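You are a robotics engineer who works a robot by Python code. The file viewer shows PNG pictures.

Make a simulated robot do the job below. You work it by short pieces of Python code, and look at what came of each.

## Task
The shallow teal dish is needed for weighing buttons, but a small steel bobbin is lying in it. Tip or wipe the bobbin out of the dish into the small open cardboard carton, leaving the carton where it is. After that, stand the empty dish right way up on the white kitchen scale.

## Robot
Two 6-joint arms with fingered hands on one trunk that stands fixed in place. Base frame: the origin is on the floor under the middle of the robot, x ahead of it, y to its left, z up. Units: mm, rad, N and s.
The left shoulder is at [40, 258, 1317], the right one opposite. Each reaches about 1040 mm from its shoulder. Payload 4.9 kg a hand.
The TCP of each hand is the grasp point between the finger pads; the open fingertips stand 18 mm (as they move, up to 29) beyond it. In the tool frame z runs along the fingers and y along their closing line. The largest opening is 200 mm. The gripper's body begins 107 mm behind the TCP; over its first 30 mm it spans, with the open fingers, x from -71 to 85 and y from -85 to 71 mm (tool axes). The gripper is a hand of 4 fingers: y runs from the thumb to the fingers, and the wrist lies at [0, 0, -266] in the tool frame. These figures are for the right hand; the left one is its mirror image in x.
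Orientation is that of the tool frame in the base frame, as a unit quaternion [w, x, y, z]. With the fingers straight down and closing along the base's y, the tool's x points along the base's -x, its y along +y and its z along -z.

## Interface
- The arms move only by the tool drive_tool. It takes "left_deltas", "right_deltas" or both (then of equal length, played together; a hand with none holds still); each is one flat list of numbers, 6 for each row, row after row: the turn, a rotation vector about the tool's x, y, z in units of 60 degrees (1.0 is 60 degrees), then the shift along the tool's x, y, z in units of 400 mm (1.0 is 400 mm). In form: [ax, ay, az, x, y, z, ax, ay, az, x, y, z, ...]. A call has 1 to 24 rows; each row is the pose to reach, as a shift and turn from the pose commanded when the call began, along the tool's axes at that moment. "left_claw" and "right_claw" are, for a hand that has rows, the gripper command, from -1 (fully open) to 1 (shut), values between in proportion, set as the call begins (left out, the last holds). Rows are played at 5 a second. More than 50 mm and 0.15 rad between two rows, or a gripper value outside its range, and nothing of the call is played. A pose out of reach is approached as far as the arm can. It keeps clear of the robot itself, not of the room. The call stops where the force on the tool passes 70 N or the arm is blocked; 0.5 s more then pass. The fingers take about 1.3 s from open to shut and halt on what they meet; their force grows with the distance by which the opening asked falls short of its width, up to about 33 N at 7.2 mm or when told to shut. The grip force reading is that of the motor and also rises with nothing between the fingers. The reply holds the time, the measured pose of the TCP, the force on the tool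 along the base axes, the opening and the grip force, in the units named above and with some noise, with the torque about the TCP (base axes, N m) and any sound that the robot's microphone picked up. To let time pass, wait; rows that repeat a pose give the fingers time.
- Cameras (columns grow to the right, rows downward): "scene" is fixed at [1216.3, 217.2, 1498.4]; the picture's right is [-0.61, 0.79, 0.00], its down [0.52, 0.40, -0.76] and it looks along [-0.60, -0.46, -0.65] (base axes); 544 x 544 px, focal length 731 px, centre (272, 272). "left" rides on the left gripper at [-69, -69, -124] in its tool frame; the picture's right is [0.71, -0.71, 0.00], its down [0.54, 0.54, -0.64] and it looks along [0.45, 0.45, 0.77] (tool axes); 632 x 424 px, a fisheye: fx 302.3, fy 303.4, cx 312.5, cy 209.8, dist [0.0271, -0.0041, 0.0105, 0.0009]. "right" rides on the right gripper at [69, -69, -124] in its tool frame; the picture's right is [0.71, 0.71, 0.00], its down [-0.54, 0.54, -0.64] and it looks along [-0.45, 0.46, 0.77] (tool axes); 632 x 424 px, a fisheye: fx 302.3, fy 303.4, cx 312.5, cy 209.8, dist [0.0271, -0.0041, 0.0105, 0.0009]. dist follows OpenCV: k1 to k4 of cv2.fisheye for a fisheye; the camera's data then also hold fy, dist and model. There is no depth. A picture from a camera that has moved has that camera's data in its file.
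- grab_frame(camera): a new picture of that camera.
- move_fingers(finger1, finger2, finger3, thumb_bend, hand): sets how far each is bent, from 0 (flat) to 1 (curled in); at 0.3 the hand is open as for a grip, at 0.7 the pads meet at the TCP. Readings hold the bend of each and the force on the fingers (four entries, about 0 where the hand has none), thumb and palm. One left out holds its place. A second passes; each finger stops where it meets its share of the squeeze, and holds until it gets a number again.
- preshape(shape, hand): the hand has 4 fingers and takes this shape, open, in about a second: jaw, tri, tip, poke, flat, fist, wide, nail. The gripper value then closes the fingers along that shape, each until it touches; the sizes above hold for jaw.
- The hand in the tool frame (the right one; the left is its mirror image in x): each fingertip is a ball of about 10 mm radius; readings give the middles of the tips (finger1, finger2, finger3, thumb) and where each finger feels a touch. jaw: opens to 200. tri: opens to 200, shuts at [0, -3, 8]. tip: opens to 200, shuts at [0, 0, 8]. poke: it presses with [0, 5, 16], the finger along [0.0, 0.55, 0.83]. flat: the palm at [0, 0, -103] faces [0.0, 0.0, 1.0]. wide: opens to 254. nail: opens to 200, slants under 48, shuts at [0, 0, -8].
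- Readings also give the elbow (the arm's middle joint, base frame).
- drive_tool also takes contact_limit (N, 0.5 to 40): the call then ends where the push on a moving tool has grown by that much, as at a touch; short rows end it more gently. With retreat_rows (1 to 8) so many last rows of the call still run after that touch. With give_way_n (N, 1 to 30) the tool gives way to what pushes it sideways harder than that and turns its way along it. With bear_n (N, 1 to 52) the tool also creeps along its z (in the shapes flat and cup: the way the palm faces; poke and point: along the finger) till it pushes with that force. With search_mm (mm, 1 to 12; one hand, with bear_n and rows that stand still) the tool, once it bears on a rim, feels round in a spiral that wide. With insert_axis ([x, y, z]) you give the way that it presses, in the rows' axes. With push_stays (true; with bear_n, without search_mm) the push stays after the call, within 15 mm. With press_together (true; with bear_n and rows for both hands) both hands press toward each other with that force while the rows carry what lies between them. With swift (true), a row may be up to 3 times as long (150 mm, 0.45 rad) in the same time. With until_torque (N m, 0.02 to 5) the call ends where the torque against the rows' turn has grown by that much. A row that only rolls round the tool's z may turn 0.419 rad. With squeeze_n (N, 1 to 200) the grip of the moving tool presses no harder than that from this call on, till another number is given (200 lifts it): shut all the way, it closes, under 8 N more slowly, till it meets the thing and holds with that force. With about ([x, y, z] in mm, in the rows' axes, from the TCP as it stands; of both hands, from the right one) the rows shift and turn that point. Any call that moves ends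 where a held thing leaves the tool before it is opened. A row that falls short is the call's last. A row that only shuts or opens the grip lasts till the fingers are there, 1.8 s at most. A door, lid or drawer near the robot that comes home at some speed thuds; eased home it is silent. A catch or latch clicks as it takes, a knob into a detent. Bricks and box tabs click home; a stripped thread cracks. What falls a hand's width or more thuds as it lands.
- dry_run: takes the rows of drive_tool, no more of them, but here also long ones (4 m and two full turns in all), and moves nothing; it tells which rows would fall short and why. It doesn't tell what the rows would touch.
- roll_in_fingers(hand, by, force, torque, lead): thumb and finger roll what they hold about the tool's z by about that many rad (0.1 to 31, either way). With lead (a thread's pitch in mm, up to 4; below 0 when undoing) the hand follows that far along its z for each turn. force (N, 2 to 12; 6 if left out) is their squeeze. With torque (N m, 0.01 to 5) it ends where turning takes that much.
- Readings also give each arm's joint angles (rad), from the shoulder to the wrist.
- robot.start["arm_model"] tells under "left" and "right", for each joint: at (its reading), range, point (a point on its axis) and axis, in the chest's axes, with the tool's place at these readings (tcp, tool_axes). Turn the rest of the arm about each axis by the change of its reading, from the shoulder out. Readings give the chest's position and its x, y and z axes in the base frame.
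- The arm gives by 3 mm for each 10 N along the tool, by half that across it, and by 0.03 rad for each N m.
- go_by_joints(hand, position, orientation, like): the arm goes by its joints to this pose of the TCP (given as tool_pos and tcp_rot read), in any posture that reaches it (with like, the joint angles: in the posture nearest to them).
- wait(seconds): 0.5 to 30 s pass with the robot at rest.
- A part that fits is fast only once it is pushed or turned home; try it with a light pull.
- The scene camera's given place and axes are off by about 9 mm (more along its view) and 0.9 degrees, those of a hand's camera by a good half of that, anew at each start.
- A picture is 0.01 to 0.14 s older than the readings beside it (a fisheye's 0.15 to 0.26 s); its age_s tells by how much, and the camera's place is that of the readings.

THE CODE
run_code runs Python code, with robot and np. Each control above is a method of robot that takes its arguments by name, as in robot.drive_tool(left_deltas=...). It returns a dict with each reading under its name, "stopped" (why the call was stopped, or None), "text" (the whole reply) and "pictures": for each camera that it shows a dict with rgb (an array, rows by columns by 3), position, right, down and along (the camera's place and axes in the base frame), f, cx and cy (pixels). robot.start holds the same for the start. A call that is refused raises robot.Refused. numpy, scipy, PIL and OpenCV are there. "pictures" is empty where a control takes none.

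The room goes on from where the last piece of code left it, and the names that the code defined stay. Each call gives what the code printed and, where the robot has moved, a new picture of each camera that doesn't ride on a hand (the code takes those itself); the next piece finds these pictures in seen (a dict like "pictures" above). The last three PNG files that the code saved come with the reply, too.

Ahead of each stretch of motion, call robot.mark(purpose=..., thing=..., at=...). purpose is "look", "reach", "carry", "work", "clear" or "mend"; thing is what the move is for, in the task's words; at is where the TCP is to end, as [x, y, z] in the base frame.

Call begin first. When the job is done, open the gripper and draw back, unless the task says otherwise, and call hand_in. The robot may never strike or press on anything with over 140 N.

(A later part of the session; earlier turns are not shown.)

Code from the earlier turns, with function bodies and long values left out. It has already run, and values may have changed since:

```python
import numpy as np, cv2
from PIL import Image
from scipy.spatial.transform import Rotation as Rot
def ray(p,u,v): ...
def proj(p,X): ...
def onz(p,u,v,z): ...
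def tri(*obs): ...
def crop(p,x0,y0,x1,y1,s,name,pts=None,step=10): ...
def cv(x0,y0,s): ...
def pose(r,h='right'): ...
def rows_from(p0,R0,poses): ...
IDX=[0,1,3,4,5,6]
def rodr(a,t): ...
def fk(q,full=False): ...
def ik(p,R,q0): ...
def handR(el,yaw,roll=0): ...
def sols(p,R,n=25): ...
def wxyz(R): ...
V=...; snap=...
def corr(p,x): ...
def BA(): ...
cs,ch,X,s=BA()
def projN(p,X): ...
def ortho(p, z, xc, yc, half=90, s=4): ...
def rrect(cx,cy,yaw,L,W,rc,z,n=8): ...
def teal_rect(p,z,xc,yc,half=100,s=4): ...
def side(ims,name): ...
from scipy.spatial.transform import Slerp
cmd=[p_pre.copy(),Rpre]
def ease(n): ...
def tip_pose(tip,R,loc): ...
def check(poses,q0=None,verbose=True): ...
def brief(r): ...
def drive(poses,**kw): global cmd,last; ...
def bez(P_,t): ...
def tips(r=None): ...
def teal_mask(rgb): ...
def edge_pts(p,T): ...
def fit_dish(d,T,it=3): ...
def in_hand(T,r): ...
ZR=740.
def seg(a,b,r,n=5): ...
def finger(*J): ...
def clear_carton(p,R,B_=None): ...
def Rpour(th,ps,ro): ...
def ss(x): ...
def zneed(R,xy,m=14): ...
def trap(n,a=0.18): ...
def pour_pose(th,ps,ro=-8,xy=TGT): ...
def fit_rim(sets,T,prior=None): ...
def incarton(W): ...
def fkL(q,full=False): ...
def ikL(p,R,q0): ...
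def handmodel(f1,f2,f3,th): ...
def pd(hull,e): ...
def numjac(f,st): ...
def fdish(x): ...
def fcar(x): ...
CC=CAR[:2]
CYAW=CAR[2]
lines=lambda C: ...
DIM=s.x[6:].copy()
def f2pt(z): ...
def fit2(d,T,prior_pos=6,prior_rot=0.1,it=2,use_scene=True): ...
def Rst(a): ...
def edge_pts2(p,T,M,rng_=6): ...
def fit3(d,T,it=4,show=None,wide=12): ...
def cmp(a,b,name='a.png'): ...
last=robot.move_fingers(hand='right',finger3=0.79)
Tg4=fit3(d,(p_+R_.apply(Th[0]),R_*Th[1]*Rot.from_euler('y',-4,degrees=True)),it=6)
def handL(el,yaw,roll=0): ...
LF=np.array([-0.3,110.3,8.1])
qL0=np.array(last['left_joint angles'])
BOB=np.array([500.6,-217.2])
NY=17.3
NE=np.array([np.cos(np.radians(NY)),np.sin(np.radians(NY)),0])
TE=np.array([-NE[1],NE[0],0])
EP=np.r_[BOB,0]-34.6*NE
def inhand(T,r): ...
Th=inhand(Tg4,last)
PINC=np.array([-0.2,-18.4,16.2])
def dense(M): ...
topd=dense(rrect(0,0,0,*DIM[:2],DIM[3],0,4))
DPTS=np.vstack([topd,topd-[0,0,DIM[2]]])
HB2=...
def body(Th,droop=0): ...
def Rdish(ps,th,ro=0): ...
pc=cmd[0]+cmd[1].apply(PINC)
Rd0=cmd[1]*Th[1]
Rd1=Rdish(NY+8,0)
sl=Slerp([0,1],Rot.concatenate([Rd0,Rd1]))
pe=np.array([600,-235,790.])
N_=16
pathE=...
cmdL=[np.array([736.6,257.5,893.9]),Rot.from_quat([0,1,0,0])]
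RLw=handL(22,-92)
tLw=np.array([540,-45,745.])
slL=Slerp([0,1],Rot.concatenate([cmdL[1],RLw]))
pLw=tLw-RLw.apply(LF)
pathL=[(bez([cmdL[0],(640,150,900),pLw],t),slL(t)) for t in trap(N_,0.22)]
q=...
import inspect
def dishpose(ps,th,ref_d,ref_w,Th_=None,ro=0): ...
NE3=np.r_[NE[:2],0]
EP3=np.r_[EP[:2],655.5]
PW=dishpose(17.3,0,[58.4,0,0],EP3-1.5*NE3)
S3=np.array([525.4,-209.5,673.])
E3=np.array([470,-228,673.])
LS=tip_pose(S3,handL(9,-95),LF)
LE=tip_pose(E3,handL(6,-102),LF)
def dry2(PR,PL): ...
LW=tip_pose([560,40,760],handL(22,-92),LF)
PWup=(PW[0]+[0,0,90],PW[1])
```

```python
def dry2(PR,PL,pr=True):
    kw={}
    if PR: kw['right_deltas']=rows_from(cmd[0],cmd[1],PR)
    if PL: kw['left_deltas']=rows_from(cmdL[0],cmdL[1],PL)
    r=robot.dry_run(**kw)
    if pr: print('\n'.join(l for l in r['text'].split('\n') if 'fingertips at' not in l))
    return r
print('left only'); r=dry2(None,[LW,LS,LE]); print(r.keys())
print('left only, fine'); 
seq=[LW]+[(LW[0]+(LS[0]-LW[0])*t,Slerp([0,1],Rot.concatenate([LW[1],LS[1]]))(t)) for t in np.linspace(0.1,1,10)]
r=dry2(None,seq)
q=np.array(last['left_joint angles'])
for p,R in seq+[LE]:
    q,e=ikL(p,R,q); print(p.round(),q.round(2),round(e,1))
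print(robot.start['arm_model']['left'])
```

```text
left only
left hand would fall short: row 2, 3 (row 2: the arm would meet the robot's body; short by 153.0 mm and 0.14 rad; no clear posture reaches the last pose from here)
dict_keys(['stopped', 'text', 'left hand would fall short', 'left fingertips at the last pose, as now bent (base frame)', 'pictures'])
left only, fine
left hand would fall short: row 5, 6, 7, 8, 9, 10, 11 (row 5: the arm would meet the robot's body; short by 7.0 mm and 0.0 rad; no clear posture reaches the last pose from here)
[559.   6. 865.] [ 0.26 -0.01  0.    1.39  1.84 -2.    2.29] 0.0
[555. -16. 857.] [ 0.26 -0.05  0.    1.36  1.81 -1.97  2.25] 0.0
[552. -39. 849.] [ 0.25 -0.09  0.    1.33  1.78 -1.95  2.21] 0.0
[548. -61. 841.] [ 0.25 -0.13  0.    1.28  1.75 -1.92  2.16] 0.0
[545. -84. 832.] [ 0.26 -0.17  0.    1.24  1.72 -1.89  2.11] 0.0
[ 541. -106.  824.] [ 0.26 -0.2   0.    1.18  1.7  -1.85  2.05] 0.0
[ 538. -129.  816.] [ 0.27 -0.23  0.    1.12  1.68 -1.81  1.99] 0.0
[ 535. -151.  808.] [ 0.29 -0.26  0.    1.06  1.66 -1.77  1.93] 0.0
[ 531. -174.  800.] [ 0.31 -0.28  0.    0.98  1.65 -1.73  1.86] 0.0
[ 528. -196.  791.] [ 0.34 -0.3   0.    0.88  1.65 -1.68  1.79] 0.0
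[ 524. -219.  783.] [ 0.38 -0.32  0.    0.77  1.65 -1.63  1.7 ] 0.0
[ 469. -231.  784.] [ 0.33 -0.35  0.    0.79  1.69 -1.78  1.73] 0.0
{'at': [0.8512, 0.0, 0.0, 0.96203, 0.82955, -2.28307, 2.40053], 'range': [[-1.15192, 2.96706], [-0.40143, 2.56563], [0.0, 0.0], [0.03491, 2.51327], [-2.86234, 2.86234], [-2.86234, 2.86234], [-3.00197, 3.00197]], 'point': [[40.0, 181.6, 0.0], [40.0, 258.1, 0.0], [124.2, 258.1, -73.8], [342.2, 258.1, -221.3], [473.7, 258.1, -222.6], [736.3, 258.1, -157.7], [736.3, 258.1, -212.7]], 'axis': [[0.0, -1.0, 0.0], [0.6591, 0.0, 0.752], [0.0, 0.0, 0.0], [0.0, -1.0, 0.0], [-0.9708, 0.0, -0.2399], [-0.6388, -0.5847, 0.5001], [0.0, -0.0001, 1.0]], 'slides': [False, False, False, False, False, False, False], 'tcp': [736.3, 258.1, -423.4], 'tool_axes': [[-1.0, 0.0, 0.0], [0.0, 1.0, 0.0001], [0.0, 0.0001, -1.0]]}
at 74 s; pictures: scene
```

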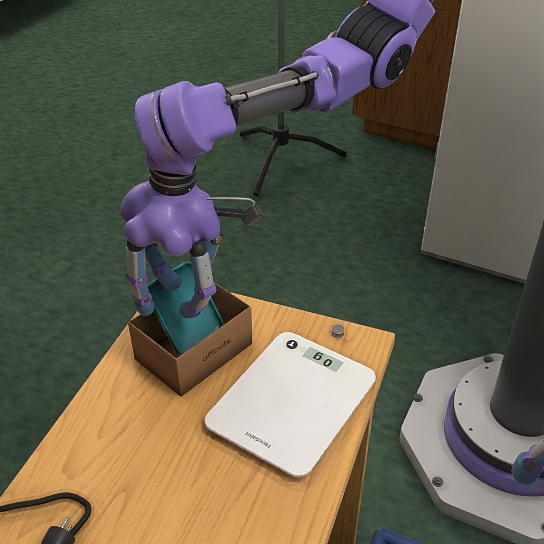

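```python
def okL(qs):
    P_=[fkL(np.array(q)) for q in qs]
    r=robot.dry_run(left_deltas=rows_from(cmdL[0],cmdL[1],P_))
    return r.get('left hand would fall short')
for q1,q4 in [(0.26,1.24),(0.4,0.8),(0.5,0.55),(0.6,0.35),(0.7,0.2),(0.9,0.5)]:
    qs=[[q1,q2,0,q4,1.6,-1.6,1.7] for q2 in np.arange(-0.06,-0.401,-0.02)]
    print(q1,q4,fkL(np.array(qs[0]))[0].round(),str(okL(qs))[:260])
```

```text
0.26 1.24 [611. -14. 803.] row 6, 7, 8, 9, 10, 11, 12, 13, 14, 15, 16, 17, 18 (row 6: the arm would meet the robot's body; short by 4.0 mm and 0.0 rad; no clear posture reaches the last pose from here)
0.4 0.8 [584. -23. 700.] row 8, 9, 10, 11, 12, 13, 14, 15, 16, 17, 18 (row 8: the arm would meet the robot's body; short by 9.0 mm and 0.017 rad; no clear posture reaches the last pose from here)
0.5 0.55 [566. -25. 666.] row 10, 11, 12, 13, 14, 15, 16, 17, 18 (row 10: the arm would meet the robot's body; short by 17.0 mm and 0.017 rad; no clear posture reaches the last pose from here)
0.6 0.35 [558. -26. 656.] row 11, 12, 13, 14, 15, 16, 17, 18 (row 11: the arm would meet the robot's body; short by 13.0 mm and 0.017 rad; no clear posture reaches the last pose from here)
0.7 0.2 [565. -26. 667.] row 14, 15, 16, 17, 18 (row 14: the arm would meet the robot's body; short by 16.0 mm and 0.017 rad; no clear posture reaches the last pose from here)
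0.9 0.5 [768. -25. 900.] row 15, 16, 17, 18 (row 15: the arm would meet the robot's body; short by 11.0 mm and 0.017 rad; no clear posture reaches the last pose from here)
at 74 s; pictures: scene
```

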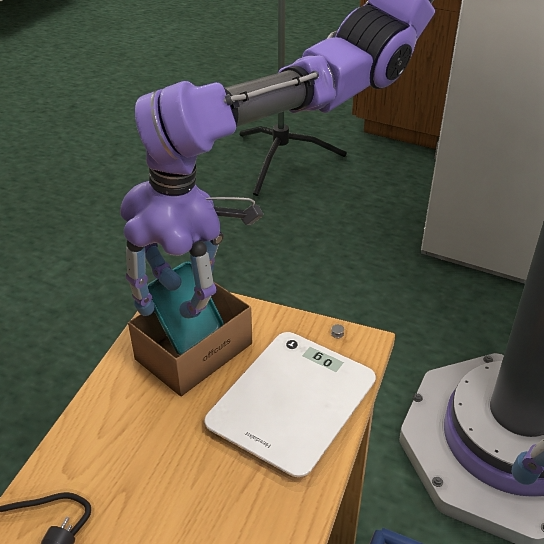

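```python
import re
lim=[]
for q1,q4 in [(0.45,0.5),(0.5,0.4),(0.55,0.35),(0.6,0.3),(0.65,0.25),(0.7,0.2),(0.75,0.2),(0.8,0.2)]:
    g=np.arange(-0.17,-0.401,-0.01)
    qs=[[q1,q2,0,q4,1.6,-1.3,1.7] for q2 in g]
    s=str(okL(qs)); m=re.search(r'\(row (\d+): (.*?);',s)
    k=int(m.group(1)) if m else None
    print(q1,q4,fkL(np.array(qs[0]))[0].round(),k and round(g[k-1],2),s[s.find('('):][:120])
    if k: lim.append((q1,g[k-1]+0.01))
print(lim)
```

```text
0.45 0.5 [ 566. -112.  650.] -0.21 (row 5: the arm would meet the robot's body; short by 7.0 mm and 0.0 rad; no clear posture reaches the last pose from he
0.5 0.4 [ 560. -114.  642.] -0.23 (row 7: the arm would meet the robot's body; short by 9.0 mm and 0.017 rad; no clear posture reaches the last pose from 
0.55 0.35 [ 573. -115.  651.] -0.24 (row 8: the arm would meet the robot's body; short by 7.0 mm and 0.0 rad; no clear posture reaches the last pose from he
0.6 0.3 [ 586. -115.  662.] -0.25 (row 9: the arm would meet the robot's body; short by 4.0 mm and 0.0 rad; no clear posture reaches the last pose from he
0.65 0.25 [ 598. -115.  672.] -0.26 (row 10: the arm would meet the robot's body; short by 4.0 mm and 0.0 rad; no clear posture reaches the last pose from h
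0.7 0.2 [ 609. -115.  684.] -0.31 (row 15: the arm would meet the robot's body; short by 8.0 mm and 0.017 rad; no clear posture reaches the last pose from
0.75 0.2 [ 640. -115.  713.] -0.32 (row 16: the arm would meet the robot's body; short by 5.0 mm and 0.0 rad; no clear posture reaches the last pose from h
0.8 0.2 [ 670. -115.  744.] -0.34 (row 18: the arm would meet the robot's body; short by 12.0 mm and 0.017 rad; no clear posture reaches the last pose fro
[(0.45, np.float64(-0.20000000000000004)), (0.5, np.float64(-0.22000000000000006)), (0.55, np.float64(-0.23000000000000007)), (0.6, np.float64(-0.2400000000000001)), (0.65, np.float64(-0.2500000000000001)), (0.7, np.float64(-0.30000000000000016)), (0.75, np.float64(-0.31000000000000016)), (0.8, np.float64(-0.3300000000000002))]
at 74 s; pictures: scene
```

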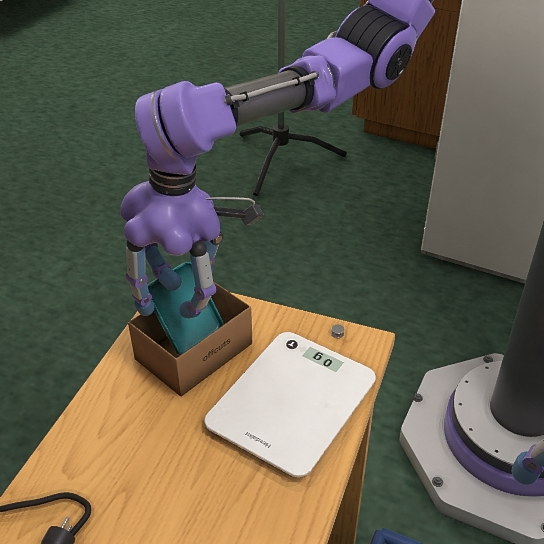

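```python
LIMQ1=[0.26,0.4,0.45,0.5,0.55,0.6,0.65,0.7,0.75,0.8]; LIMQ2=[-0.15,-0.185,-0.2,-0.22,-0.23,-0.245,-0.255,-0.30,-0.31,-0.33]
def wristL(q1,q2,q4):
    p,R=fkL(np.array([q1,q2,0,q4,1.6,-1.3,1.7])); return p+R.apply([0,0,-265.7])
for tip in [S3,E3,np.array([468,-217,673.]),np.array([450,-170,673.]),np.array([500,-150,673.])]:
    print('tip',tip)
    for q4 in [0.05,0.15,0.3,0.5]:
        best=[]
        for q1 in np.arange(0.3,0.8,0.025):
            q2=np.interp(q1,LIMQ1,LIMQ2)+0.005
            w=wristL(q1,q2,q4); best.append((np.linalg.norm(w-tip),q1,q2,w))
        b=min(best,key=lambda x:x[0]); print('  q4',q4,round(b[0]),round(b[1],3),round(b[2],3),b[3].round(), '| q1=.7:',round(best[16][0]),best[16][3].round())
```

```text
tip [ 525.4 -209.5  673. ]
  q4 0.05 260 0.7 -0.295 [531.  34. 765.] | q1=.7: 260 [531.  34. 765.]
  q4 0.15 273 0.7 -0.295 [561.  34. 791.] | q1=.7: 273 [561.  34. 791.]
  q4 0.3 304 0.7 -0.295 [601.  36. 836.] | q1=.7: 304 [601.  36. 836.]
  q4 0.5 329 0.5 -0.215 [556. 101. 778.] | q1=.7: 362 [644.  44. 903.]
tip [ 470. -228.  673.]
  q4 0.05 284 0.7 -0.295 [531.  34. 765.] | q1=.7: 284 [531.  34. 765.]
  q4 0.15 301 0.7 -0.295 [561.  34. 791.] | q1=.7: 301 [561.  34. 791.]
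  q4 0.3 328 0.5 -0.215 [502.  95. 720.] | q1=.7: 337 [601.  36. 836.]
  q4 0.5 356 0.475 -0.205 [544. 108. 764.] | q1=.7: 396 [644.  44. 903.]
tip [ 468. -217.  673.]
  q4 0.05 274 0.7 -0.295 [531.  34. 765.] | q1=.7: 274 [531.  34. 765.]
  q4 0.15 293 0.7 -0.295 [561.  34. 791.] | q1=.7: 293 [561.  34. 791.]
  q4 0.3 318 0.5 -0.215 [502.  95. 720.] | q1=.7: 329 [601.  36. 836.]
  q4 0.5 346 0.475 -0.205 [544. 108. 764.] | q1=.7: 389 [644.  44. 903.]
tip [ 450. -170.  673.]
  q4 0.05 238 0.7 -0.295 [531.  34. 765.] | q1=.7: 238 [531.  34. 765.]
  q4 0.15 259 0.575 -0.233 [498.  80. 720.] | q1=.7: 261 [561.  34. 791.]
  q4 0.3 274 0.5 -0.215 [502.  95. 720.] | q1=.7: 303 [601.  36. 836.]
  q4 0.5 305 0.425 -0.188 [516. 121. 737.] | q1=.7: 369 [644.  44. 903.]
tip [ 500. -150.  673.]
  q4 0.05 208 0.7 -0.295 [531.  34. 765.] | q1=.7: 208 [531.  34. 765.]
  q4 0.15 227 0.7 -0.295 [561.  34. 791.] | q1=.7: 227 [561.  34. 791.]
  q4 0.3 249 0.525 -0.22 [516.  92. 733.] | q1=.7: 267 [601.  36. 836.]
  q4 0.5 277 0.475 -0.205 [544. 108. 764.] | q1=.7: 333 [644.  44. 903.]
at 74 s; pictures: none, as the robot has not moved
```

```python
d=V[-1]; sc=corr(d['scene'],cs)
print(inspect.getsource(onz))
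crop(d['scene'],300,300,420,460,7,'a.png')
for uv in [(394.5,333),(386,375),(372,420),(350,490),(335,535)]:
    P_=onz(sc,uv,660.3); print(uv,P_.round(1),'NE',round((P_-EP)@NE,1),'TE',round((P_-EP)@TE,1))
for c in [(557,-279),(545,-114)]:
    P_=np.r_[c,0]; print('scale',round((P_-EP)@NE,1),round((P_-EP)@TE,1))
print(HB2.round(0))
```

```text
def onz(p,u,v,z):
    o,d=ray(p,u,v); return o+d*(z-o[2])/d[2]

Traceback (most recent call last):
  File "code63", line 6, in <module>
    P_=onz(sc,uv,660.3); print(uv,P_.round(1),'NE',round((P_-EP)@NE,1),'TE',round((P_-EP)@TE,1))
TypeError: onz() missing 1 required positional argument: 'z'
at 74 s; pictures: a.png
```

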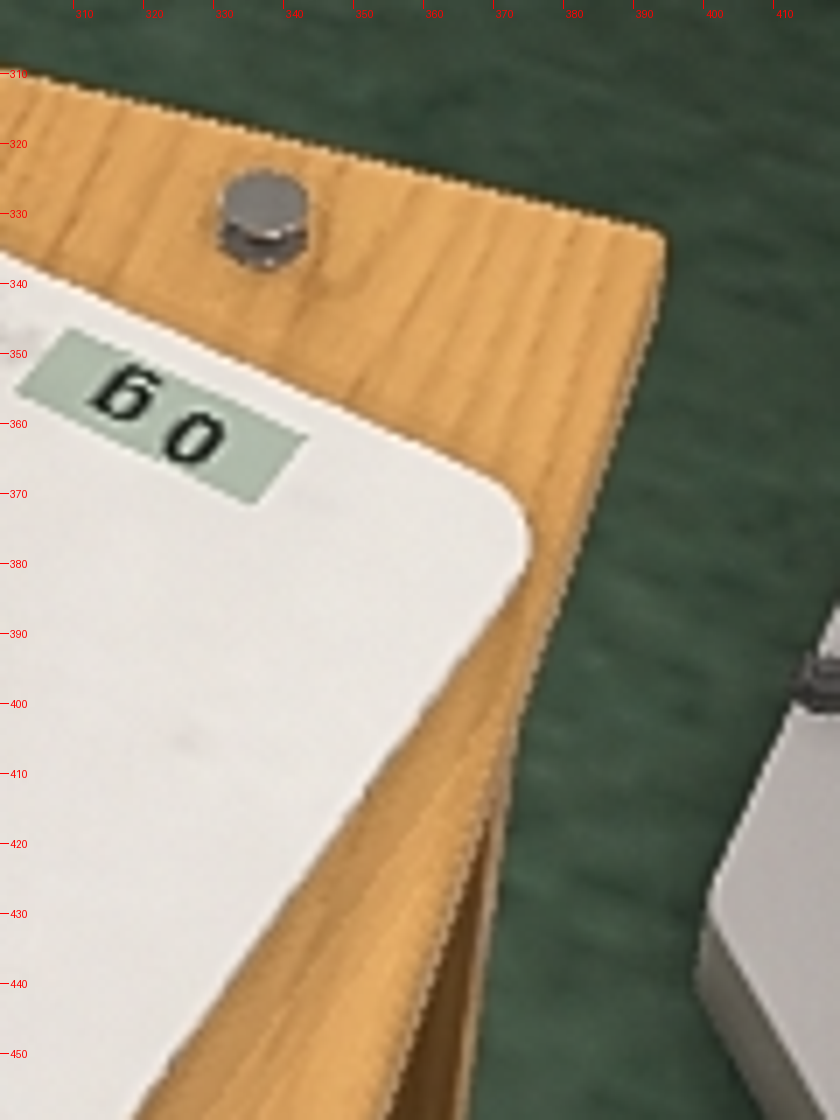

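```python
for uv in [(393.8,332.5),(382,371),(368.5,411),(354,452),(337,328.3)]:
    P_=onz(sc,*uv,660.3 if uv[0]!=337 else 671.5); print(uv,P_.round(1),'NE',round((P_-EP)@NE,1),'TE',round((P_-EP)@TE,1))
for c in [(557,-279),(545,-114)]:
    P_=np.r_[c,0]; print('scale',round((P_-EP)@NE,1),round((P_-EP)@TE,1))
print(HB2.shape); print(HB2.round(0).astype(int).tolist())
```

```text
(393.8, 332.5) [ 443.4 -146.9  660.3] NE 0.9 TE 84.1
(382, 371) [ 525.1 -119.4  660.3] NE 87.1 TE 86.1
(368.5, 411) [602.4 -95.1 660.3] NE 168.1 TE 86.3
(354, 452) [674.2 -73.4 660.3] NE 243.1 TE 85.7
(337, 328.3) [ 500.5 -218.2  671.5] NE 34.2 TE -0.9
scale 70.1 -75.8
scale 107.7 85.3
(83, 4)
[[56, 0, -106, 12], [62, 0, -92, 12], [67, 0, -78, 12], [72, 0, -63, 12], [78, 0, -49, 12], [78, 0, -49, 12], [74, 0, -40, 12], [70, 0, -30, 12], [66, 0, -21, 12], [62, 0, -12, 12], [62, 0, -12, 12], [58, 0, -7, 12], [53, 0, -2, 12], [48, 0, 3, 12], [44, 0, 8, 12], [-56, 0, -106, 12], [-53, 0, -91, 12], [-50, 0, -76, 12], [-48, 0, -62, 12], [-45, 0, -47, 12], [-45, 0, -47, 12], [-36, 0, -41, 12], [-28, 0, -36, 12], [-19, 0, -30, 12], [-10, 0, -24, 12], [-10, 0, -24, 12], [-4, 0, -23, 12], [2, 0, -22, 12], [8, 0, -21, 12], [14, 0, -20, 12], [0, 56, -106, 12], [0, 56, -91, 12], [0, 56, -76, 12], [0, 55, -60, 12], [0, 55, -45, 12], [0, 55, -45, 12], [0, 52, -35, 12], [0, 50, -25, 12], [0, 48, -15, 12], [0, 45, -5, 12], [0, 45, -5, 12], [0, 42, 1, 12], [0, 40, 7, 12], [0, 37, 13, 12], [0, 34, 19, 12], [0, -56, -106, 12], [0, -63, -94, 12], [0, -70, -83, 12], [0, -78, -72, 12], [0, -85, -60, 12], [0, -85, -60, 12], [0, -83, -48, 12], [0, -80, -37, 12], [0, -78, -26, 12], [0, -76, -14, 12], [0, -76, -14, 12], [0, -75, -7, 12], [0, -74, 0, 12], [0, -72, 6, 12], [0, -71, 13, 12], [52, 0, -122, 22], [52, 0, -145,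 22], [37, 37, -122, 22], [37, 37, -145, 22], [0, 52, -122, 22], [0, 52, -145, 22], [-37, 37, -122, 22], [-37, 37, -145, 22], [-52, 0, -122, 22], [-52, 0, -145, 22], [-37, -37, -122, 22], [-37, -37, -145, 22], [0, -52, -122, 22], [0, -52, -145, 22], [37, -37, -122, 22], [37, -37, -145, 22], [72, -72, -132, 24], [0, 0, -170, 45], [0, 0, -194, 45], [0, 0, -218, 45], [0, 0, -242, 45], [0, 0, -266, 45], [0, 0, -266, 70]]
at 74 s; pictures: none, as the robot has not moved
```

```python
gl=robot.grab_frame(camera='left')['pictures']['left']
im=gl['rgb']; Image.fromarray(im).resize((im.shape[1]*2,im.shape[0]*2),Image.LANCZOS).save('left.png')
for P_ in [(443,-147,660),(674,-73,660),(500,-217,671),(516,100,660),(516,100,0),(750,59,660),(550,-8,300),(382,-65,0)]:
    print(P_,projN(gl,np.array([P_],float)).round()*2)
```

```text
(443, -147, 660) [[1254.  144.]]
(674, -73, 660) [[1094.  -88.]]
(500, -217, 671) [[1308.   42.]]
(516, 100, 660) [[1004.  248.]]
(516, 100, 0) [[790.  84.]]
(750, 59, 660) [[868. -82.]]
(550, -8, 300) [[900.  48.]]
(382, -65, 0) [[908.  86.]]
at 74 s; pictures: left.png
```

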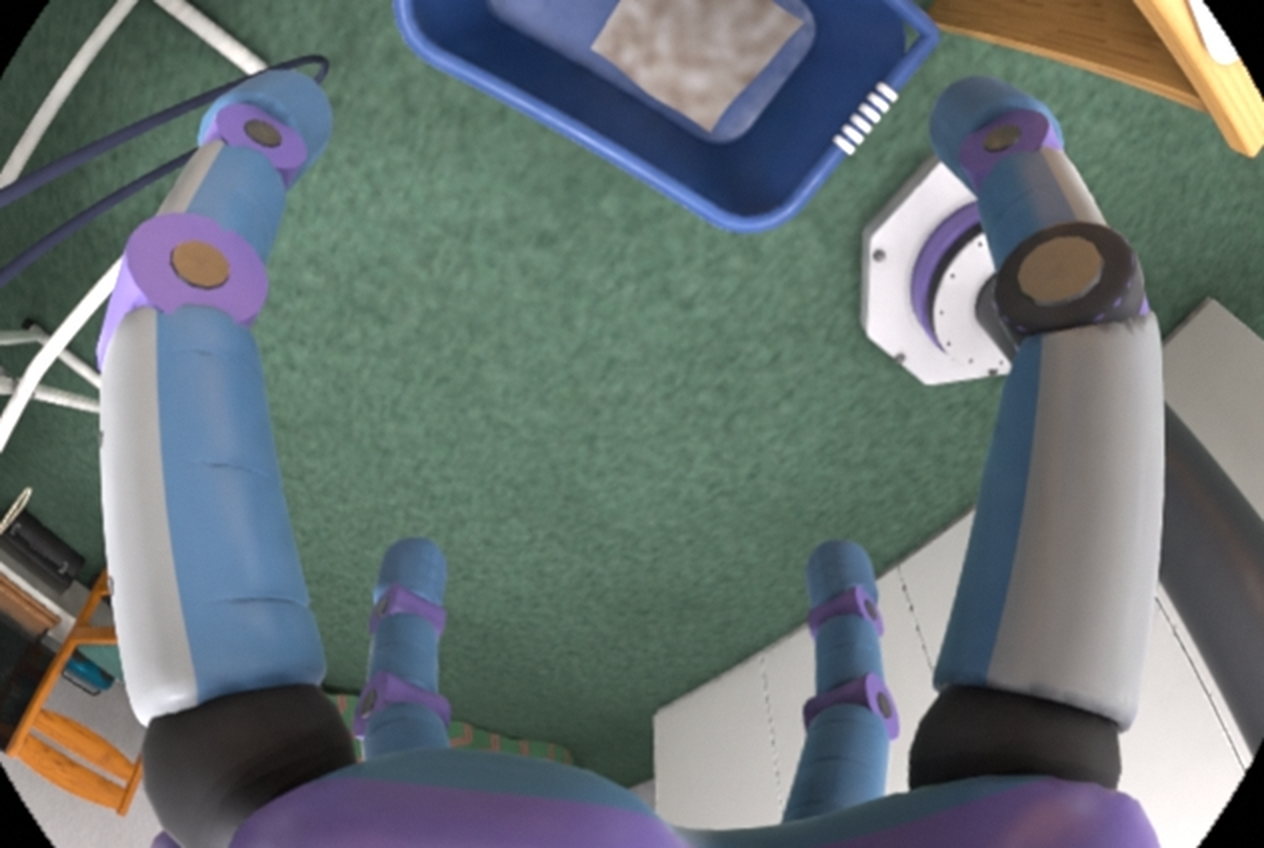

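```python
def TP(ne,te,z): return np.r_[(EP+ne*NE+te*TE)[:2],z]
def marg(q): return q[1]-np.interp(q[0],LIMQ1,LIMQ2)
qL0=np.array([0.45,-0.2,0,0.45,1.6,-1.4,1.7])
for ne in [62,35,8]:
    print('ne',ne,TP(ne,57,673).round())
    for el in [2,-2,-6,-10,-14]:
        res=[]
        for yaw in range(-116,-79,3):
            p,R=tip_pose(TP(ne,57,673),handL(el,yaw),LF); q,e=ikL(p,R,qL0)
            if e<0.2: res.append((min(marg(q),(q[3]-0.17)/5),yaw,q))
        if res:
            b=max(res,key=lambda x:x[0]); print('   el',el,'yaw',b[1],'score',round(b[0],3),'q2 margin',round(marg(b[2]),3),b[2].round(2))
```

```text
ne 62 [ 510. -155.  673.]
   el 2 yaw -104 score 0.023 q2 margin 0.023 [ 0.54 -0.21  0.    0.48  1.94 -1.93  1.67]
   el -2 yaw -101 score 0.039 q2 margin 0.039 [ 0.54 -0.19  0.    0.43  2.03 -1.92  1.61]
   el -6 yaw -98 score 0.036 q2 margin 0.056 [ 0.55 -0.17  0.    0.35  2.13 -1.93  1.54]
   el -10 yaw -92 score 0.031 q2 margin 0.031 [ 0.44 -0.17  0.    0.47  2.22 -1.89  1.51]
   el -14 yaw -89 score 0.033 q2 margin 0.053 [ 0.48 -0.16  0.    0.34  2.33 -1.92  1.42]
ne 35 [ 484. -163.  673.]
   el 2 yaw -110 score 0.015 q2 margin 0.015 [ 0.58 -0.22  0.    0.4   1.93 -2.01  1.67]
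   el -2 yaw -107 score 0.03 q2 margin 0.039 [ 0.6  -0.21  0.    0.32  2.02 -2.    1.61]
   el -6 yaw -101 score 0.019 q2 margin 0.019 [ 0.48 -0.19  0.    0.47  2.11 -1.98  1.61]
   el -10 yaw -98 score 0.04 q2 margin 0.04 [ 0.5  -0.18  0.    0.37  2.2  -1.98  1.54]
   el -14 yaw -92 score 0.014 q2 margin 0.014 [ 0.41 -0.17  0.    0.45  2.3  -1.95  1.5 ]
ne 8 [ 458. -171.  673.]
   el 2 yaw -116 score 0.016 q2 margin 0.016 [ 0.66 -0.25  0.    0.26  1.91 -2.07  1.64]
   el -2 yaw -110 score -0.004 q2 margin -0.004 [ 0.52 -0.23  0.    0.45  2.01 -2.07  1.69]
   el -6 yaw -107 score 0.017 q2 margin 0.017 [ 0.53 -0.21  0.    0.36  2.09 -2.06  1.62]
   el -10 yaw -101 score -0.002 q2 margin -0.002 [ 0.43 -0.2   0.    0.47  2.18 -2.03  1.61]
   el -14 yaw -98 score 0.023 q2 margin 0.023 [ 0.47 -0.18  0.    0.35  2.28 -2.05  1.52]
at 74 s; pictures: none, as the robot has not moved
```

```python
def droopTh(Th_,deg):
    ax=Th_[1].apply([0,1,0]); D=Rot.from_rotvec(np.radians(deg)*ax)
    return (PINC+D.apply(Th_[0]-PINC),D*Th_[1])
Th6=droopTh(Th,6)
HD=17.3
def sweep_pose(te,ne,zb,Th_,s=35,th=0): return dishpose(HD,th,[s,44.25,-10.2],TP(ne,te,zb),Th_)
def catch_pose(te,ne,zr,Th_,th=0): return dishpose(HD,th,[58.4,0,0],TP(ne,te,zr),Th_)
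def wipeL(ne,te,z,el=-6): return tip_pose(TP(ne,te,z),handL(el,np.interp(ne,[8,35,62],[-107.5,-102.5,-98.5])),LF)
for T_ in (Th,Th6):
    PR=[pathE[5],sweep_pose(-16,34.6,740,T_),sweep_pose(-16,34.6,663.5,T_),sweep_pose(47,34.6,663.5,T_),catch_pose(5,-3,674,T_),catch_pose(48,-1.5,655.5,T_)]
    PR+=[PR[-1]]*4
    LW=tip_pose(TP(90,140,740),handL(8,-95),LF)
    PL=[tuple(cmdL),LW,LW,LW,LW,LW,wipeL(62,57,700,-2),wipeL(62,57,673.5),wipeL(35,57,673.5),wipeL(8,57,673.5)]
    check(PR[:6]); r=dry2(PR,PL); print(r['text'])
q=np.array(last['left_joint angles'])
for p,R in PL:
    q,e=ikL(p,R,q); print(p.round(),q.round(2),round(marg(q),3),round(e,1))
```

```text
[ 669. -375.  853.] step 65.8 0.382 d 617.0 [ 0.43  0.31  1.47  1.07 -2.04  1.05] 0.0
[ 449. -313.  753.] step 249.7 1.075 d 452.0 [-0.62  0.44  2.06  0.5  -0.66  1.7 ] 0.0
[ 449. -313.  677.] step 76.5 0.0 d 519.0 [-0.55  0.31  1.84  0.58 -0.51  1.4 ] 0.0
[ 430. -253.  677.] step 63.0 0.0 d 505.0 [-0.59  0.11  1.89  0.48 -0.55  1.32] 0.0
[ 371. -269.  677.] step 61.0 0.0 d 486.0 [-0.74  0.19  1.95  0.49 -0.43  1.32] 0.0
[ 360. -227.  658.] step 46.8 0.0 d 498.0 [-0.74  0.02  1.91  0.51 -0.41  1.11] 0.0
left hand would fall short: row 7, 8, 9, 10 (row 7: the arm would meet the robot's body; short by 61.0 mm and 0.14 rad; another posture of the arm reaches the last pose)
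left hand would fall short: row 7, 8, 9, 10 (row 7: the arm would meet the robot's body; short by 61.0 mm and 0.14 rad; another posture of the arm reaches the last pose)
left fingertips at the last pose, as now bent (base frame): [[566.0, -192.0, 783.0], [458.0, -170.0, 674.0], [356.0, -126.0, 783.0], [465.0, -148.0, 892.0]]
right fingertips at the last pose, as now bent (base frame): [[394.0, -215.0, 688.0], [381.0, -255.0, 649.0], [354.0, -225.0, 685.0], [353.0, -154.0, 648.0]]
[ 669. -375.  853.] step 65.8 0.382 d 617.0 [ 0.43  0.31  1.47  1.07 -2.04  1.05] 0.0
[ 448. -313.  752.] step 251.1 1.135 d 465.0 [-0.65  0.44  2.02  0.48 -0.45  1.61] 0.0
[ 448. -313.  675.] step 76.5 0.0 d 534.0 [-0.57  0.31  1.79  0.73 -0.33  1.16] 0.0
[ 429. -253.  675.] step 63.0 0.0 d 520.0 [-0.61  0.12  1.84  0.64 -0.36  1.09] 0.0
[ 370. -269.  675.] step 61.0 0.0 d 504.0 [-0.76  0.19  1.89  0.73 -0.25  0.99] 0.0
[ 359. -227.  657.] step 46.8 0.0 d 517.0 [-0.76  0.04  1.85  0.87 -0.25  0.7 ] 0.0
left hand would fall short: row 7, 8, 9, 10 (row 7: the arm would meet the robot's body; short by 61.0 mm and 0.14 rad; another posture of the arm reaches the last pose)
left hand would fall short: row 7, 8, 9, 10 (row 7: the arm would meet the robot's body; short by 61.0 mm and 0.14 rad; another posture of the arm reaches the last pose)
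left fingertips at the last pose, as now bent (base frame): [[566.0, -192.0, 783.0], [458.0, -170.0, 674.0], [356.0, -126.0, 783.0], [465.0, -148.0, 892.0]]
right fingertips at the last pose, as now bent (base frame): [[390.0, -217.0, 691.0], [381.0, -255.0, 649.0], [350.0, -226.0, 683.0], [353.0, -154.0, 648.0]]
[737. 258. 894.] [ 0.85 -0.    0.    0.96  0.83 -2.28  2.4 ] 0.329 0.0
[511. -74. 850.] [ 0.19 -0.14  0.    1.28  1.93 -1.96  2.1 ] 0.014 0.0
[511. -74. 850.] [ 0.19 -0.14  0.    1.28  1.93 -1.96  2.1 ] 0.014 0.0
[511. -74. 850.] [ 0.19 -0.14  0.    1.28  1.93 -1.96  2.1 ] 0.014 0.0
[511. -74. 850.] [ 0.19 -0.14  0.    1.28  1.93 -1.96  2.1 ] 0.014 0.0
[511. -74. 850.] [ 0.19 -0.14  0.    1.28  1.93 -1.96  2.1 ] 0.014 0.0
[ 511. -143.  810.] [ 0.38 -0.2   0.    0.77  2.02 -1.92  1.78] -0.025 0.0
[ 512. -135.  782.] [ 0.58 -0.17  0.    0.31  2.13 -1.93  1.52] 0.064 0.0
[ 488. -143.  782.] [ 0.54 -0.19  0.    0.37  2.11 -2.    1.59] 0.036 0.0
[ 464. -152.  782.] [ 0.56 -0.21  0.    0.33  2.09 -2.07  1.61] 0.023 0.0
at 74 s; pictures: scene
```

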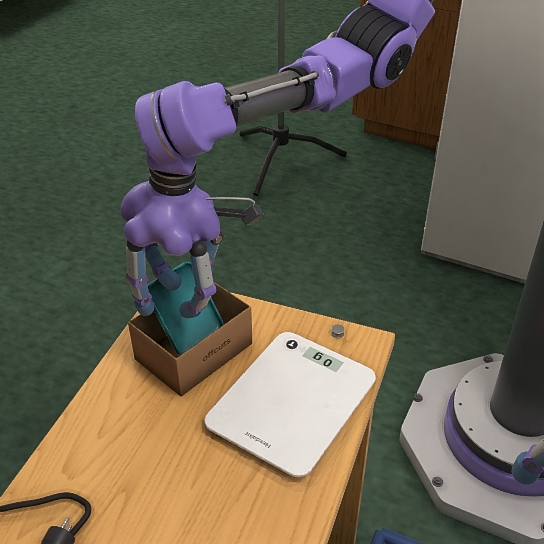

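```python
qa=np.array(last['left_joint angles'])
pS=wipeL(63,57,690,-6)
for el,yw in [(-6,-98.5),(-8,-98),(-10,-97),(-4,-100),(-8,-100),(-10,-99)]:
    p,R=tip_pose(TP(63,57,688),handL(el,yw),LF); q,e=ikL(p,R,qL0); print(el,yw,q.round(2),round(marg(q),3),round(e,1))
pS=tip_pose(TP(63,57,688),handL(-8,-99),LF); qb,_=ikL(*pS,qL0)
JL=[]
for t in np.linspace(0,1,13)[1:]:
    q=qa+(qb-qa)*t; p,R=fkL(q); JL.append((p,R)); tp=p+R.apply(LF); print(round(t,2),p.round(),'tip',tp.round(),'NE,TE',round((tp-EP)@NE),round((tp-EP)@TE),round(marg(q),3))
PR=[pathE[5],sweep_pose(-16,34.6,740,Th6),sweep_pose(-16,34.6,663.5,Th6),sweep_pose(47,34.6,663.5,Th6),catch_pose(5,-3,674,Th6),catch_pose(48,-1.5,655.5,Th6)]
PL=JL[1::2]+[wipeL(62,57,673.5),wipeL(48,57,673.5),wipeL(35,57,673.5),wipeL(20,57,673.5),wipeL(8,57,673.5),wipeL(2,57,673.5)]
PR+=[PR[-1]]*(len(PL)-6)
r=dry2(PR,PL)
```

```text
-6 -98.5 [ 0.48 -0.18  0.    0.52  2.12 -1.95  1.65] 0.032 0.0
-8 -98 [ 0.52 -0.17  0.    0.43  2.17 -1.96  1.6 ] 0.05 0.0
-10 -97 [ 0.55 -0.17  0.    0.34  2.23 -1.98  1.55] 0.064 0.0
-4 -100 [ 0.48 -0.19  0.    0.54  2.08 -1.95  1.68] 0.026 0.0
-8 -100 [ 0.66 -0.17  0.    0.17  2.19 -1.99  1.5 ] 0.095 0.3
-10 -99 [ 0.65 -0.16  0.    0.17  2.23 -2.    1.5 ] 0.09 3.1
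0.08 [718. 213. 860.] tip [727. 321. 837.] NE,TE 411 447 0.316
0.17 [696. 169. 832.] tip [712. 271. 794.] NE,TE 382 403 0.301
0.25 [673. 125. 810.] tip [692. 220. 756.] NE,TE 348 360 0.279
0.33 [648.  84. 794.] tip [669. 168. 726.] NE,TE 310 318 0.255
0.42 [624.  45. 784.] tip [645. 117. 703.] NE,TE 271 276 0.235
0.5 [600.   8. 778.] tip [619.  68. 687.] NE,TE 232 237 0.216
0.58 [579. -25. 777.] tip [594.  20. 677.] NE,TE 195 199 0.185
0.67 [560. -54. 779.] tip [571. -23. 673.] NE,TE 160 164 0.149
0.75 [543. -80. 783.] tip [551. -63. 673.] NE,TE 128 132 0.123
0.83 [ 531. -101.  787.] tip [534. -99. 677.] NE,TE 102 103 0.104
0.92 [ 521. -118.  792.] tip [ 520. -129.  682.] NE,TE 80 78 0.084
1.0 [ 514. -131.  796.] tip [ 511. -154.  688.] NE,TE 63 57 0.062
every row is in reach
at 74 s; pictures: scene
```

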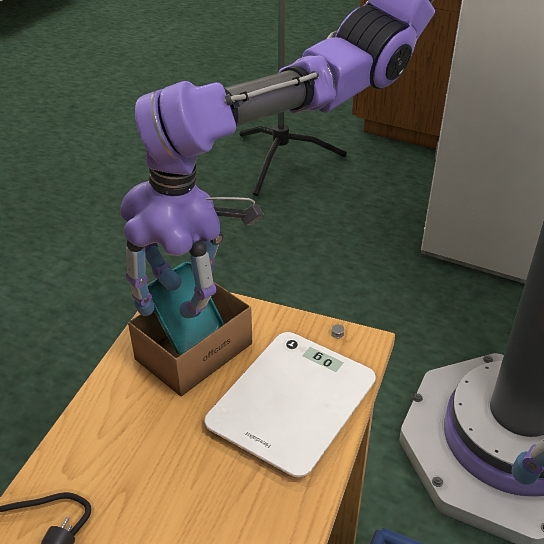

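```python
def clear_walls(p,R,B_):
    W=p+R.apply(B_[:,:3]); L=Rot.from_euler('z',-CYAW,degrees=True).apply(W-[*CC,0])
    ax,ay=np.abs(L[:,0]),np.abs(L[:,1])
    out=np.hypot(np.maximum(ax-74.4,0),np.maximum(ay-54.4,0)); inn=np.maximum(np.minimum(71.8-ax,51.8-ay),0)
    return (np.hypot(out+inn,np.maximum(W[:,2]-ZR,0))-B_[:,3]).min()
SC0=np.array([660.2,-187.2]); SYAW=4.8
def clear_scale(p,R,B_):
    W=p+R.apply(B_[:,:3]); L=Rot.from_euler('z',-SYAW,degrees=True).apply(W-[*SC0,0])
    dd=np.c_[np.maximum(np.abs(L[:,0])-110,0),np.maximum(np.abs(L[:,1])-83.5,0),np.maximum(W[:,2]-680,0)]
    return (np.linalg.norm(dd,axis=1)-B_[:,3]).min()
def clear_table(p,R,B_):
    W=p+R.apply(B_[:,:3]); ne=(W-EP)@NE; te=(W-EP)@TE
    dd=np.c_[np.maximum(-ne,0),np.maximum(te-85.5,0),np.maximum(W[:,2]-660.3,0)]
    return (np.linalg.norm(dd,axis=1)-B_[:,3]).min()
def report(P_,Th_,q0=None):
    B_=body(Th_); qs=check(P_,q0,verbose=False); pp,RR=cmd
    for (p,R),q in zip(P_,qs):
        e=(R*Th_[1]).as_euler('ZYX',degrees=True)
        print(p.round(),'step',round(np.linalg.norm(p-pp)),round((RR.inv()*R).magnitude(),3),'dish',e.round(),'clr carton',round(clear_walls(p,R,B_),1),'scale',round(clear_scale(p,R,B_),1),'table',round(clear_table(p,R,B_),1),q[IDX].round(2),'ik',round(np.linalg.norm(fk(q)[0]-p),1))
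        pp,RR=p,R
P0=cmd[0]+cmd[1].apply(PINC); e0=(cmd[1]*Th[1]).as_euler('ZYX',degrees=True); print(P0,e0)
Pend=sweep_pose(-17,34.6,700,droopTh(Th,5)); P1=Pend[0]+Pend[1].apply(PINC); e1=(Pend[1]*Th[1]).as_euler('ZYX',degrees=True); print(P1,e1)
pathE=[]
for u in trap(20,0.22):
    pin=bez([P0,P0+[0,0,95],[640,-385,880],[520,-325,810],P1+[12,-5,45],P1],u)
    w=ss(np.clip((u-0.06)/0.84,0,1)); w2=ss(np.clip((u-0.07)/0.72,0,1))
    R=Rot.from_euler('ZYX',[e0[0]+(e1[0]-e0[0])*w,e0[1]+(e1[1]-e0[1])*w2,e0[2]+(e1[2]-e0[2])*w],degrees=True)*Th[1].inv()
    pathE.append((pin-R.apply(PINC),R))
report(pathE,Th)
print('with 12 deg more droop',[round(clear_walls(p,R,body(droopTh(Th,12))),0) for p,R in pathE])
```

```text
[ 667.82031133 -400.16582218  775.65515101] [82.77701934 53.73576711 -1.76362889]
[ 456.61571144 -293.65544852  701.20970051] [17.3 -5.   0. ]
[ 685. -400.  797.] step 4 0.0 dish [83. 54. -2.] clr carton 17.8 scale 73.6 table 46.7 [ 0.57  0.2   1.16  0.74 -2.    0.67] ik 0.0
[ 684. -400.  807.] step 10 0.0 dish [83. 54. -2.] clr carton 17.7 scale 78.3 table 56.5 [ 0.57  0.21  1.18  0.76 -2.03  0.69] ik 0.0
[ 683. -399.  821.] step 15 0.0 dish [83. 54. -2.] clr carton 17.2 scale 86.6 table 71.0 [ 0.57  0.21  1.22  0.79 -2.09  0.72] ik 0.0
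[ 680. -398.  838.] step 17 0.02 dish [82. 53. -2.] clr carton 20.7 scale 96.8 table 88.1 [ 0.57  0.22  1.26  0.85 -2.15  0.78] ik 0.0
[ 672. -396.  852.] step 16 0.072 dish [79. 50. -2.] clr carton 29.6 scale 105.2 table 105.3 [ 0.56  0.25  1.31  0.97 -2.22  0.88] ik 0.0
[ 661. -393.  861.] step 14 0.118 dish [75. 45. -2.] clr carton 39.3 scale 110.3 table 118.9 [ 0.52  0.3   1.38  1.12 -2.24  1.01] ik 0.0
[ 646. -390.  864.] step 16 0.151 dish [69. 39. -1.] clr carton 49.8 scale 114.3 table 129.0 [ 0.45  0.37  1.46  1.26 -2.2   1.13] ik 0.0
[ 627. -385.  861.] step 20 0.174 dish [62. 31. -1.] clr carton 57.3 scale 117.8 table 136.0 [ 0.34  0.46  1.56  1.37 -2.05  1.22] ik 0.0
[ 605. -378.  853.] step 24 0.187 dish [55. 23. -1.] clr carton 61.4 scale 120.4 table 140.0 [ 0.18  0.57  1.68  1.41 -1.79  1.27] ik 0.0
[ 581. -371.  842.] step 28 0.188 dish [48. 16. -1.] clr carton 62.4 scale 121.2 table 140.9 [-0.01  0.68  1.79  1.4  -1.46  1.29] ik 0.0
[ 556. -362.  827.] step 30 0.18 dish [40.  9. -1.] clr carton 59.9 scale 118.9 table 138.6 [-0.21  0.76  1.88  1.31 -1.1   1.33] ik 0.0
[ 531. -352.  811.] step 31 0.161 dish [33.  2. -0.] clr carton 53.5 scale 113.0 table 124.2 [-0.37  0.77  1.95  1.14 -0.81  1.39] ik 0.0
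[ 509. -343.  793.] step 30 0.133 dish [27. -2. -0.] clr carton 43.0 scale 102.4 table 107.7 [-0.48  0.7   1.98  0.92 -0.63  1.48] ik 0.0
[ 489. -334.  775.] step 28 0.096 dish [22. -5. -0.] clr carton 31.0 scale 88.8 table 90.3 [-0.55  0.59  1.99  0.72 -0.53  1.55] ik 0.0
[ 473. -326.  757.] step 25 0.059 dish [19. -5. -0.] clr carton 27.2 scale 72.6 table 73.5 [-0.58  0.5   1.99  0.59 -0.5   1.59] ik 0.0
[ 461. -320.  740.] step 21 0.027 dish [17. -5. -0.] clr carton 36.2 scale 55.9 table 58.6 [-0.6   0.43  1.97  0.53 -0.47  1.56] ik 0.0
[ 454. -317.  727.] step 15 0.001 dish [17. -5. -0.] clr carton 43.4 scale 43.8 table 48.2 [-0.61  0.4   1.95  0.55 -0.45  1.5 ] ik 0.0
[ 450. -315.  718.] step 10 0.0 dish [17. -5. -0.] clr carton 47.1 scale 36.0 table 41.7 [-0.61  0.38  1.93  0.56 -0.43  1.46] ik 0.0
[ 449. -314.  713.] step 5 0.0 dish [17. -5. -0.] clr carton 48.7 scale 31.8 table 38.2 [-0.61  0.37  1.92  0.57 -0.42  1.43] ik 0.0
[ 448. -314.  712.] step 2 0.0 dish [17. -5. -0.] clr carton 49.2 scale 30.5 table 37.1 [-0.61  0.37  1.91  0.58 -0.41  1.42] ik 0.0
with 12 deg more droop [np.float64(22.0), np.float64(22.0), np.float64(23.0), np.float64(29.0), np.float64(29.0), np.float64(33.0), np.float64(36.0), np.float64(42.0), np.float64(45.0), np.float64(45.0), np.float64(42.0), np.float64(35.0), np.float64(25.0), np.float64(15.0), np.float64(24.0), np.float64(36.0), np.float64(43.0), np.float64(46.0), np.float64(48.0), np.float64(49.0)]
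at 74 s; pictures: none, as the robot has not moved
```

```python
def trapf(x,a=0.25):
    g=np.linspace(0,1,401); v=np.minimum(1,np.minimum(g,1-g)/a); c=np.cumsum(v); c=(c-c[0])/(c[-1]-c[0]); return float(np.interp(np.clip(x,0,1),g,c))
pathE=[]; N=24
for k,u in enumerate(trap(N,0.22)):
    t=(k+1)/N
    pin=bez([P0,P0+[0,0,100],[650,-365,865],[530,-305,805],P1+[14,0,45],P1],u)
    w=trapf((t-0.13)/0.72,0.25); w2=trapf((t-0.15)/0.7,0.25)
    R=Rot.from_euler('ZYX',[e0[0]+(e1[0]-e0[0])*w,e0[1]+(e1[1]-e0[1])*w2,e0[2]+(e1[2]-e0[2])*w],degrees=True)*Th[1].inv()
    pathE.append((pin-R.apply(PINC),R))
report(pathE,Th)
print('with 12 deg more droop',[int(clear_walls(p,R,body(droopTh(Th,12)))) for p,R in pathE])
r=dry2(pathE,None)
```

```text
[ 685. -400.  796.] step 3 0.0 dish [83. 54. -2.] clr carton 17.8 scale 73.1 table 45.8 [ 0.57  0.2   1.16  0.74 -2.    0.67] ik 0.0
[ 684. -400.  804.] step 7 0.0 dish [83. 54. -2.] clr carton 17.7 scale 76.5 table 53.1 [ 0.57  0.21  1.18  0.75 -2.02  0.68] ik 0.0
[ 684. -399.  814.] step 11 0.0 dish [83. 54. -2.] clr carton 17.1 scale 82.2 table 64.0 [ 0.57  0.21  1.2   0.77 -2.06  0.7 ] ik 0.0
[ 683. -398.  828.] step 13 0.009 dish [82. 54. -2.] clr carton 16.0 scale 89.5 table 77.1 [ 0.57  0.21  1.23  0.81 -2.11  0.74] ik 0.0
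[ 680. -396.  841.] step 14 0.034 dish [81. 53. -2.] clr carton 20.7 scale 97.0 table 91.3 [ 0.57  0.22  1.26  0.86 -2.17  0.81] ik 0.0
[ 675. -392.  851.] step 13 0.062 dish [78. 50. -2.] clr carton 26.4 scale 101.8 table 104.0 [ 0.56  0.23  1.3   0.94 -2.22  0.9 ] ik 0.0
[ 667. -387.  858.] step 11 0.091 dish [74. 47. -2.] clr carton 33.8 scale 104.3 table 113.5 [ 0.54  0.26  1.35  1.04 -2.25  1.01] ik 0.0
[ 656. -382.  860.] step 12 0.116 dish [69. 43. -1.] clr carton 41.4 scale 105.8 table 120.4 [ 0.49  0.3   1.42  1.14 -2.24  1.13] ik 0.0
[ 642. -377.  859.] step 15 0.121 dish [64. 38. -1.] clr carton 46.1 scale 106.7 table 124.7 [ 0.42  0.35  1.5   1.22 -2.19  1.23] ik 0.0
[ 626. -370.  854.] step 18 0.121 dish [59. 34. -1.] clr carton 48.4 scale 106.7 table 126.3 [ 0.34  0.4   1.58  1.28 -2.09  1.3 ] ik 0.0
[ 608. -363.  847.] step 20 0.121 dish [54. 29. -1.] clr carton 48.8 scale 105.9 table 125.6 [ 0.23  0.45  1.67  1.3  -1.95  1.36] ik 0.0
[ 589. -355.  838.] step 23 0.121 dish [49. 24. -1.] clr carton 47.0 scale 103.5 table 123.2 [ 0.11  0.51  1.76  1.29 -1.77  1.4 ] ik 0.0
[ 569. -348.  826.] step 24 0.121 dish [44. 20. -1.] clr carton 43.5 scale 99.6 table 119.3 [-0.02  0.57  1.84  1.25 -1.57  1.43] ik 0.0
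[ 549. -341.  814.] step 25 0.121 dish [39. 15. -1.] clr carton 38.0 scale 94.6 table 114.3 [-0.15  0.61  1.91  1.17 -1.35  1.47] ik 0.0
[ 529. -335.  800.] step 25 0.12 dish [34. 10. -0.] clr carton 31.4 scale 88.7 table 108.4 [-0.28  0.63  1.97  1.06 -1.13  1.5 ] ik 0.0
[ 509. -329.  786.] step 25 0.12 dish [29.  6. -0.] clr carton 24.0 scale 82.4 table 98.5 [-0.4   0.61  2.    0.92 -0.93  1.54] ik 0.0
[ 492. -324.  771.] step 24 0.109 dish [24.  1. -0.] clr carton 18.8 scale 75.2 table 84.9 [-0.49  0.55  2.01  0.77 -0.75  1.57] ik 0.0
[ 477. -319.  756.] step 21 0.081 dish [21. -2. -0.] clr carton 23.3 scale 66.3 table 71.6 [-0.55  0.49  2.    0.65 -0.62  1.57] ik 0.0
[ 465. -316.  742.] step 19 0.053 dish [18. -4. -0.] clr carton 33.1 scale 56.1 table 59.5 [-0.59  0.43  1.98  0.57 -0.52  1.55] ik 0.0
[ 457. -315.  731.] step 14 0.025 dish [17. -5. -0.] clr carton 40.7 scale 46.6 table 50.3 [-0.6   0.4   1.96  0.55 -0.46  1.51] ik 0.0
[ 452. -314.  722.] step 10 0.002 dish [17. -5. -0.] clr carton 45.2 scale 39.1 table 44.1 [-0.61  0.38  1.94  0.55 -0.44  1.47] ik 0.0
[ 450. -314.  716.] step 6 0.0 dish [17. -5. -0.] clr carton 47.7 scale 34.1 table 40.1 [-0.61  0.37  1.92  0.57 -0.42  1.45] ik 0.0
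[ 449. -314.  713.] step 4 0.0 dish [17. -5. -0.] clr carton 48.9 scale 31.4 table 37.8 [-0.61  0.37  1.91  0.57 -0.42  1.43] ik 0.0
[ 448. -314.  712.] step 1 0.0 dish [17. -5. -0.] clr carton 49.2 scale 30.5 table 37.1 [-0.61  0.37  1.91  0.58 -0.41  1.42] ik 0.0
with 12 deg more droop [21, 22, 22, 23, 26, 25, 26, 28, 32, 33, 32, 30, 26, 21, 14, 7, 12, 22, 32, 40, 44, 47, 48, 48]
every row is in reach
at 74 s; pictures: scene
```

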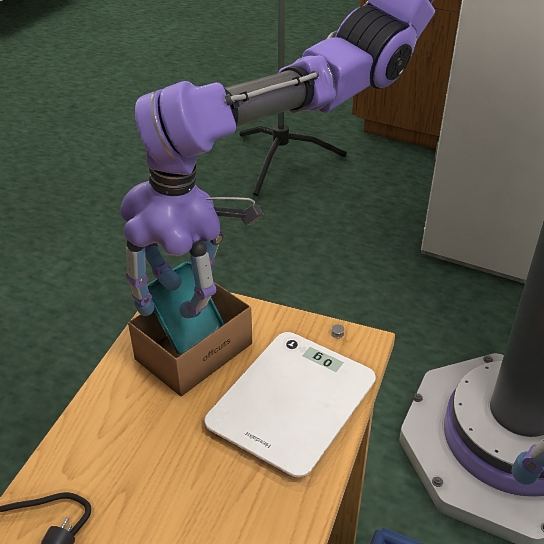

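```python
pathE=[]; N=24
for k,u in enumerate(trap(N,0.22)):
    t=(k+1)/N
    pin=bez([P0,P0+[0,0,100],[650,-365,865],[520,-305,830],P1+[6,0,65],P1],u)
    w=trapf((t-0.13)/0.72,0.25); w2=trapf((t-0.15)/0.7,0.25)
    R=Rot.from_euler('ZYX',[e0[0]+(e1[0]-e0[0])*w,e0[1]+(e1[1]-e0[1])*w2,e0[2]+(e1[2]-e0[2])*w],degrees=True)*Th[1].inv()
    pathE.append((pin-R.apply(PINC),R))
clr=[int(clear_walls(p,R,body(droopTh(Th,12)))) for p,R in pathE]; print(clr)
assert min(clr)>12 and 'every row' in dry2(pathE,None)['text']
robot.mark(purpose='mend',thing='dish',at=[float(x) for x in pathE[-1][0]])
r=drive(pathE)
d=snap('level')
def guess(Th_,r): p,R=pose(r); return (p+R.apply(Th_[0]),R*Th_[1])
Tl=fit3(d,guess(droopTh(Th,5),r),show=True)
```

```text
[21, 22, 22, 23, 26, 26, 28, 32, 37, 40, 41, 40, 38, 34, 28, 22, 21, 28, 36, 42, 46, 47, 48, 48]
every row is in reach
{'stopped': None, 'time': 79.0, 'right_tool_pos': [448.3, -313.9, 713.3], 'right_tcp_rot': [-0.033, 0.887, 0.11, 0.447], 'right_wrist_force': [-0.3, -0.5, -0.5], 'right_torque': [-0.03, 0.04, 0.0], 'right_opening': 68.9, 'right_finger_force': 5.3, 'right_shape': 'fingers', 'right_bend': [0.56, 0.57, 0.85, 0.51], 'right_finger forces': [0.1, 5.5, 0.0, 0.0, 5.5, 0.0], 'right_fingertips': [[44.2, -0.6, 8.2], [-0.5, 34.4, 19.0], [14.2, -0.1, -20.4], [0.2, -71.3, 13.4]], 'right_touch': [None, [0.3, 26.7, 17.7], None, [-0.3, -62.9, 12.5]], 'right_joint angles': [-0.609, 0.367, 0.0, 1.916, 0.576, -0.424, 1.44], 'right_elbow': [-131.2, -390.2, 1013.3]}
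["right joints allow a turn about the tool's z of: [1.571, -4.363]"]
level [101, 80] rms 0.79 [ 486.7 -285.   697.3] [17.3 18.1  2.5] | in hand [ 14.1 -20.2  44.3] [ 5.6 31.1  6.3]
   tips in dish frame [[-33.1, -52.3, -2.6], [-29.4, 53.5, -6.4]]
at 79 s; pictures: scene, scene.png, a.png, b.png
```

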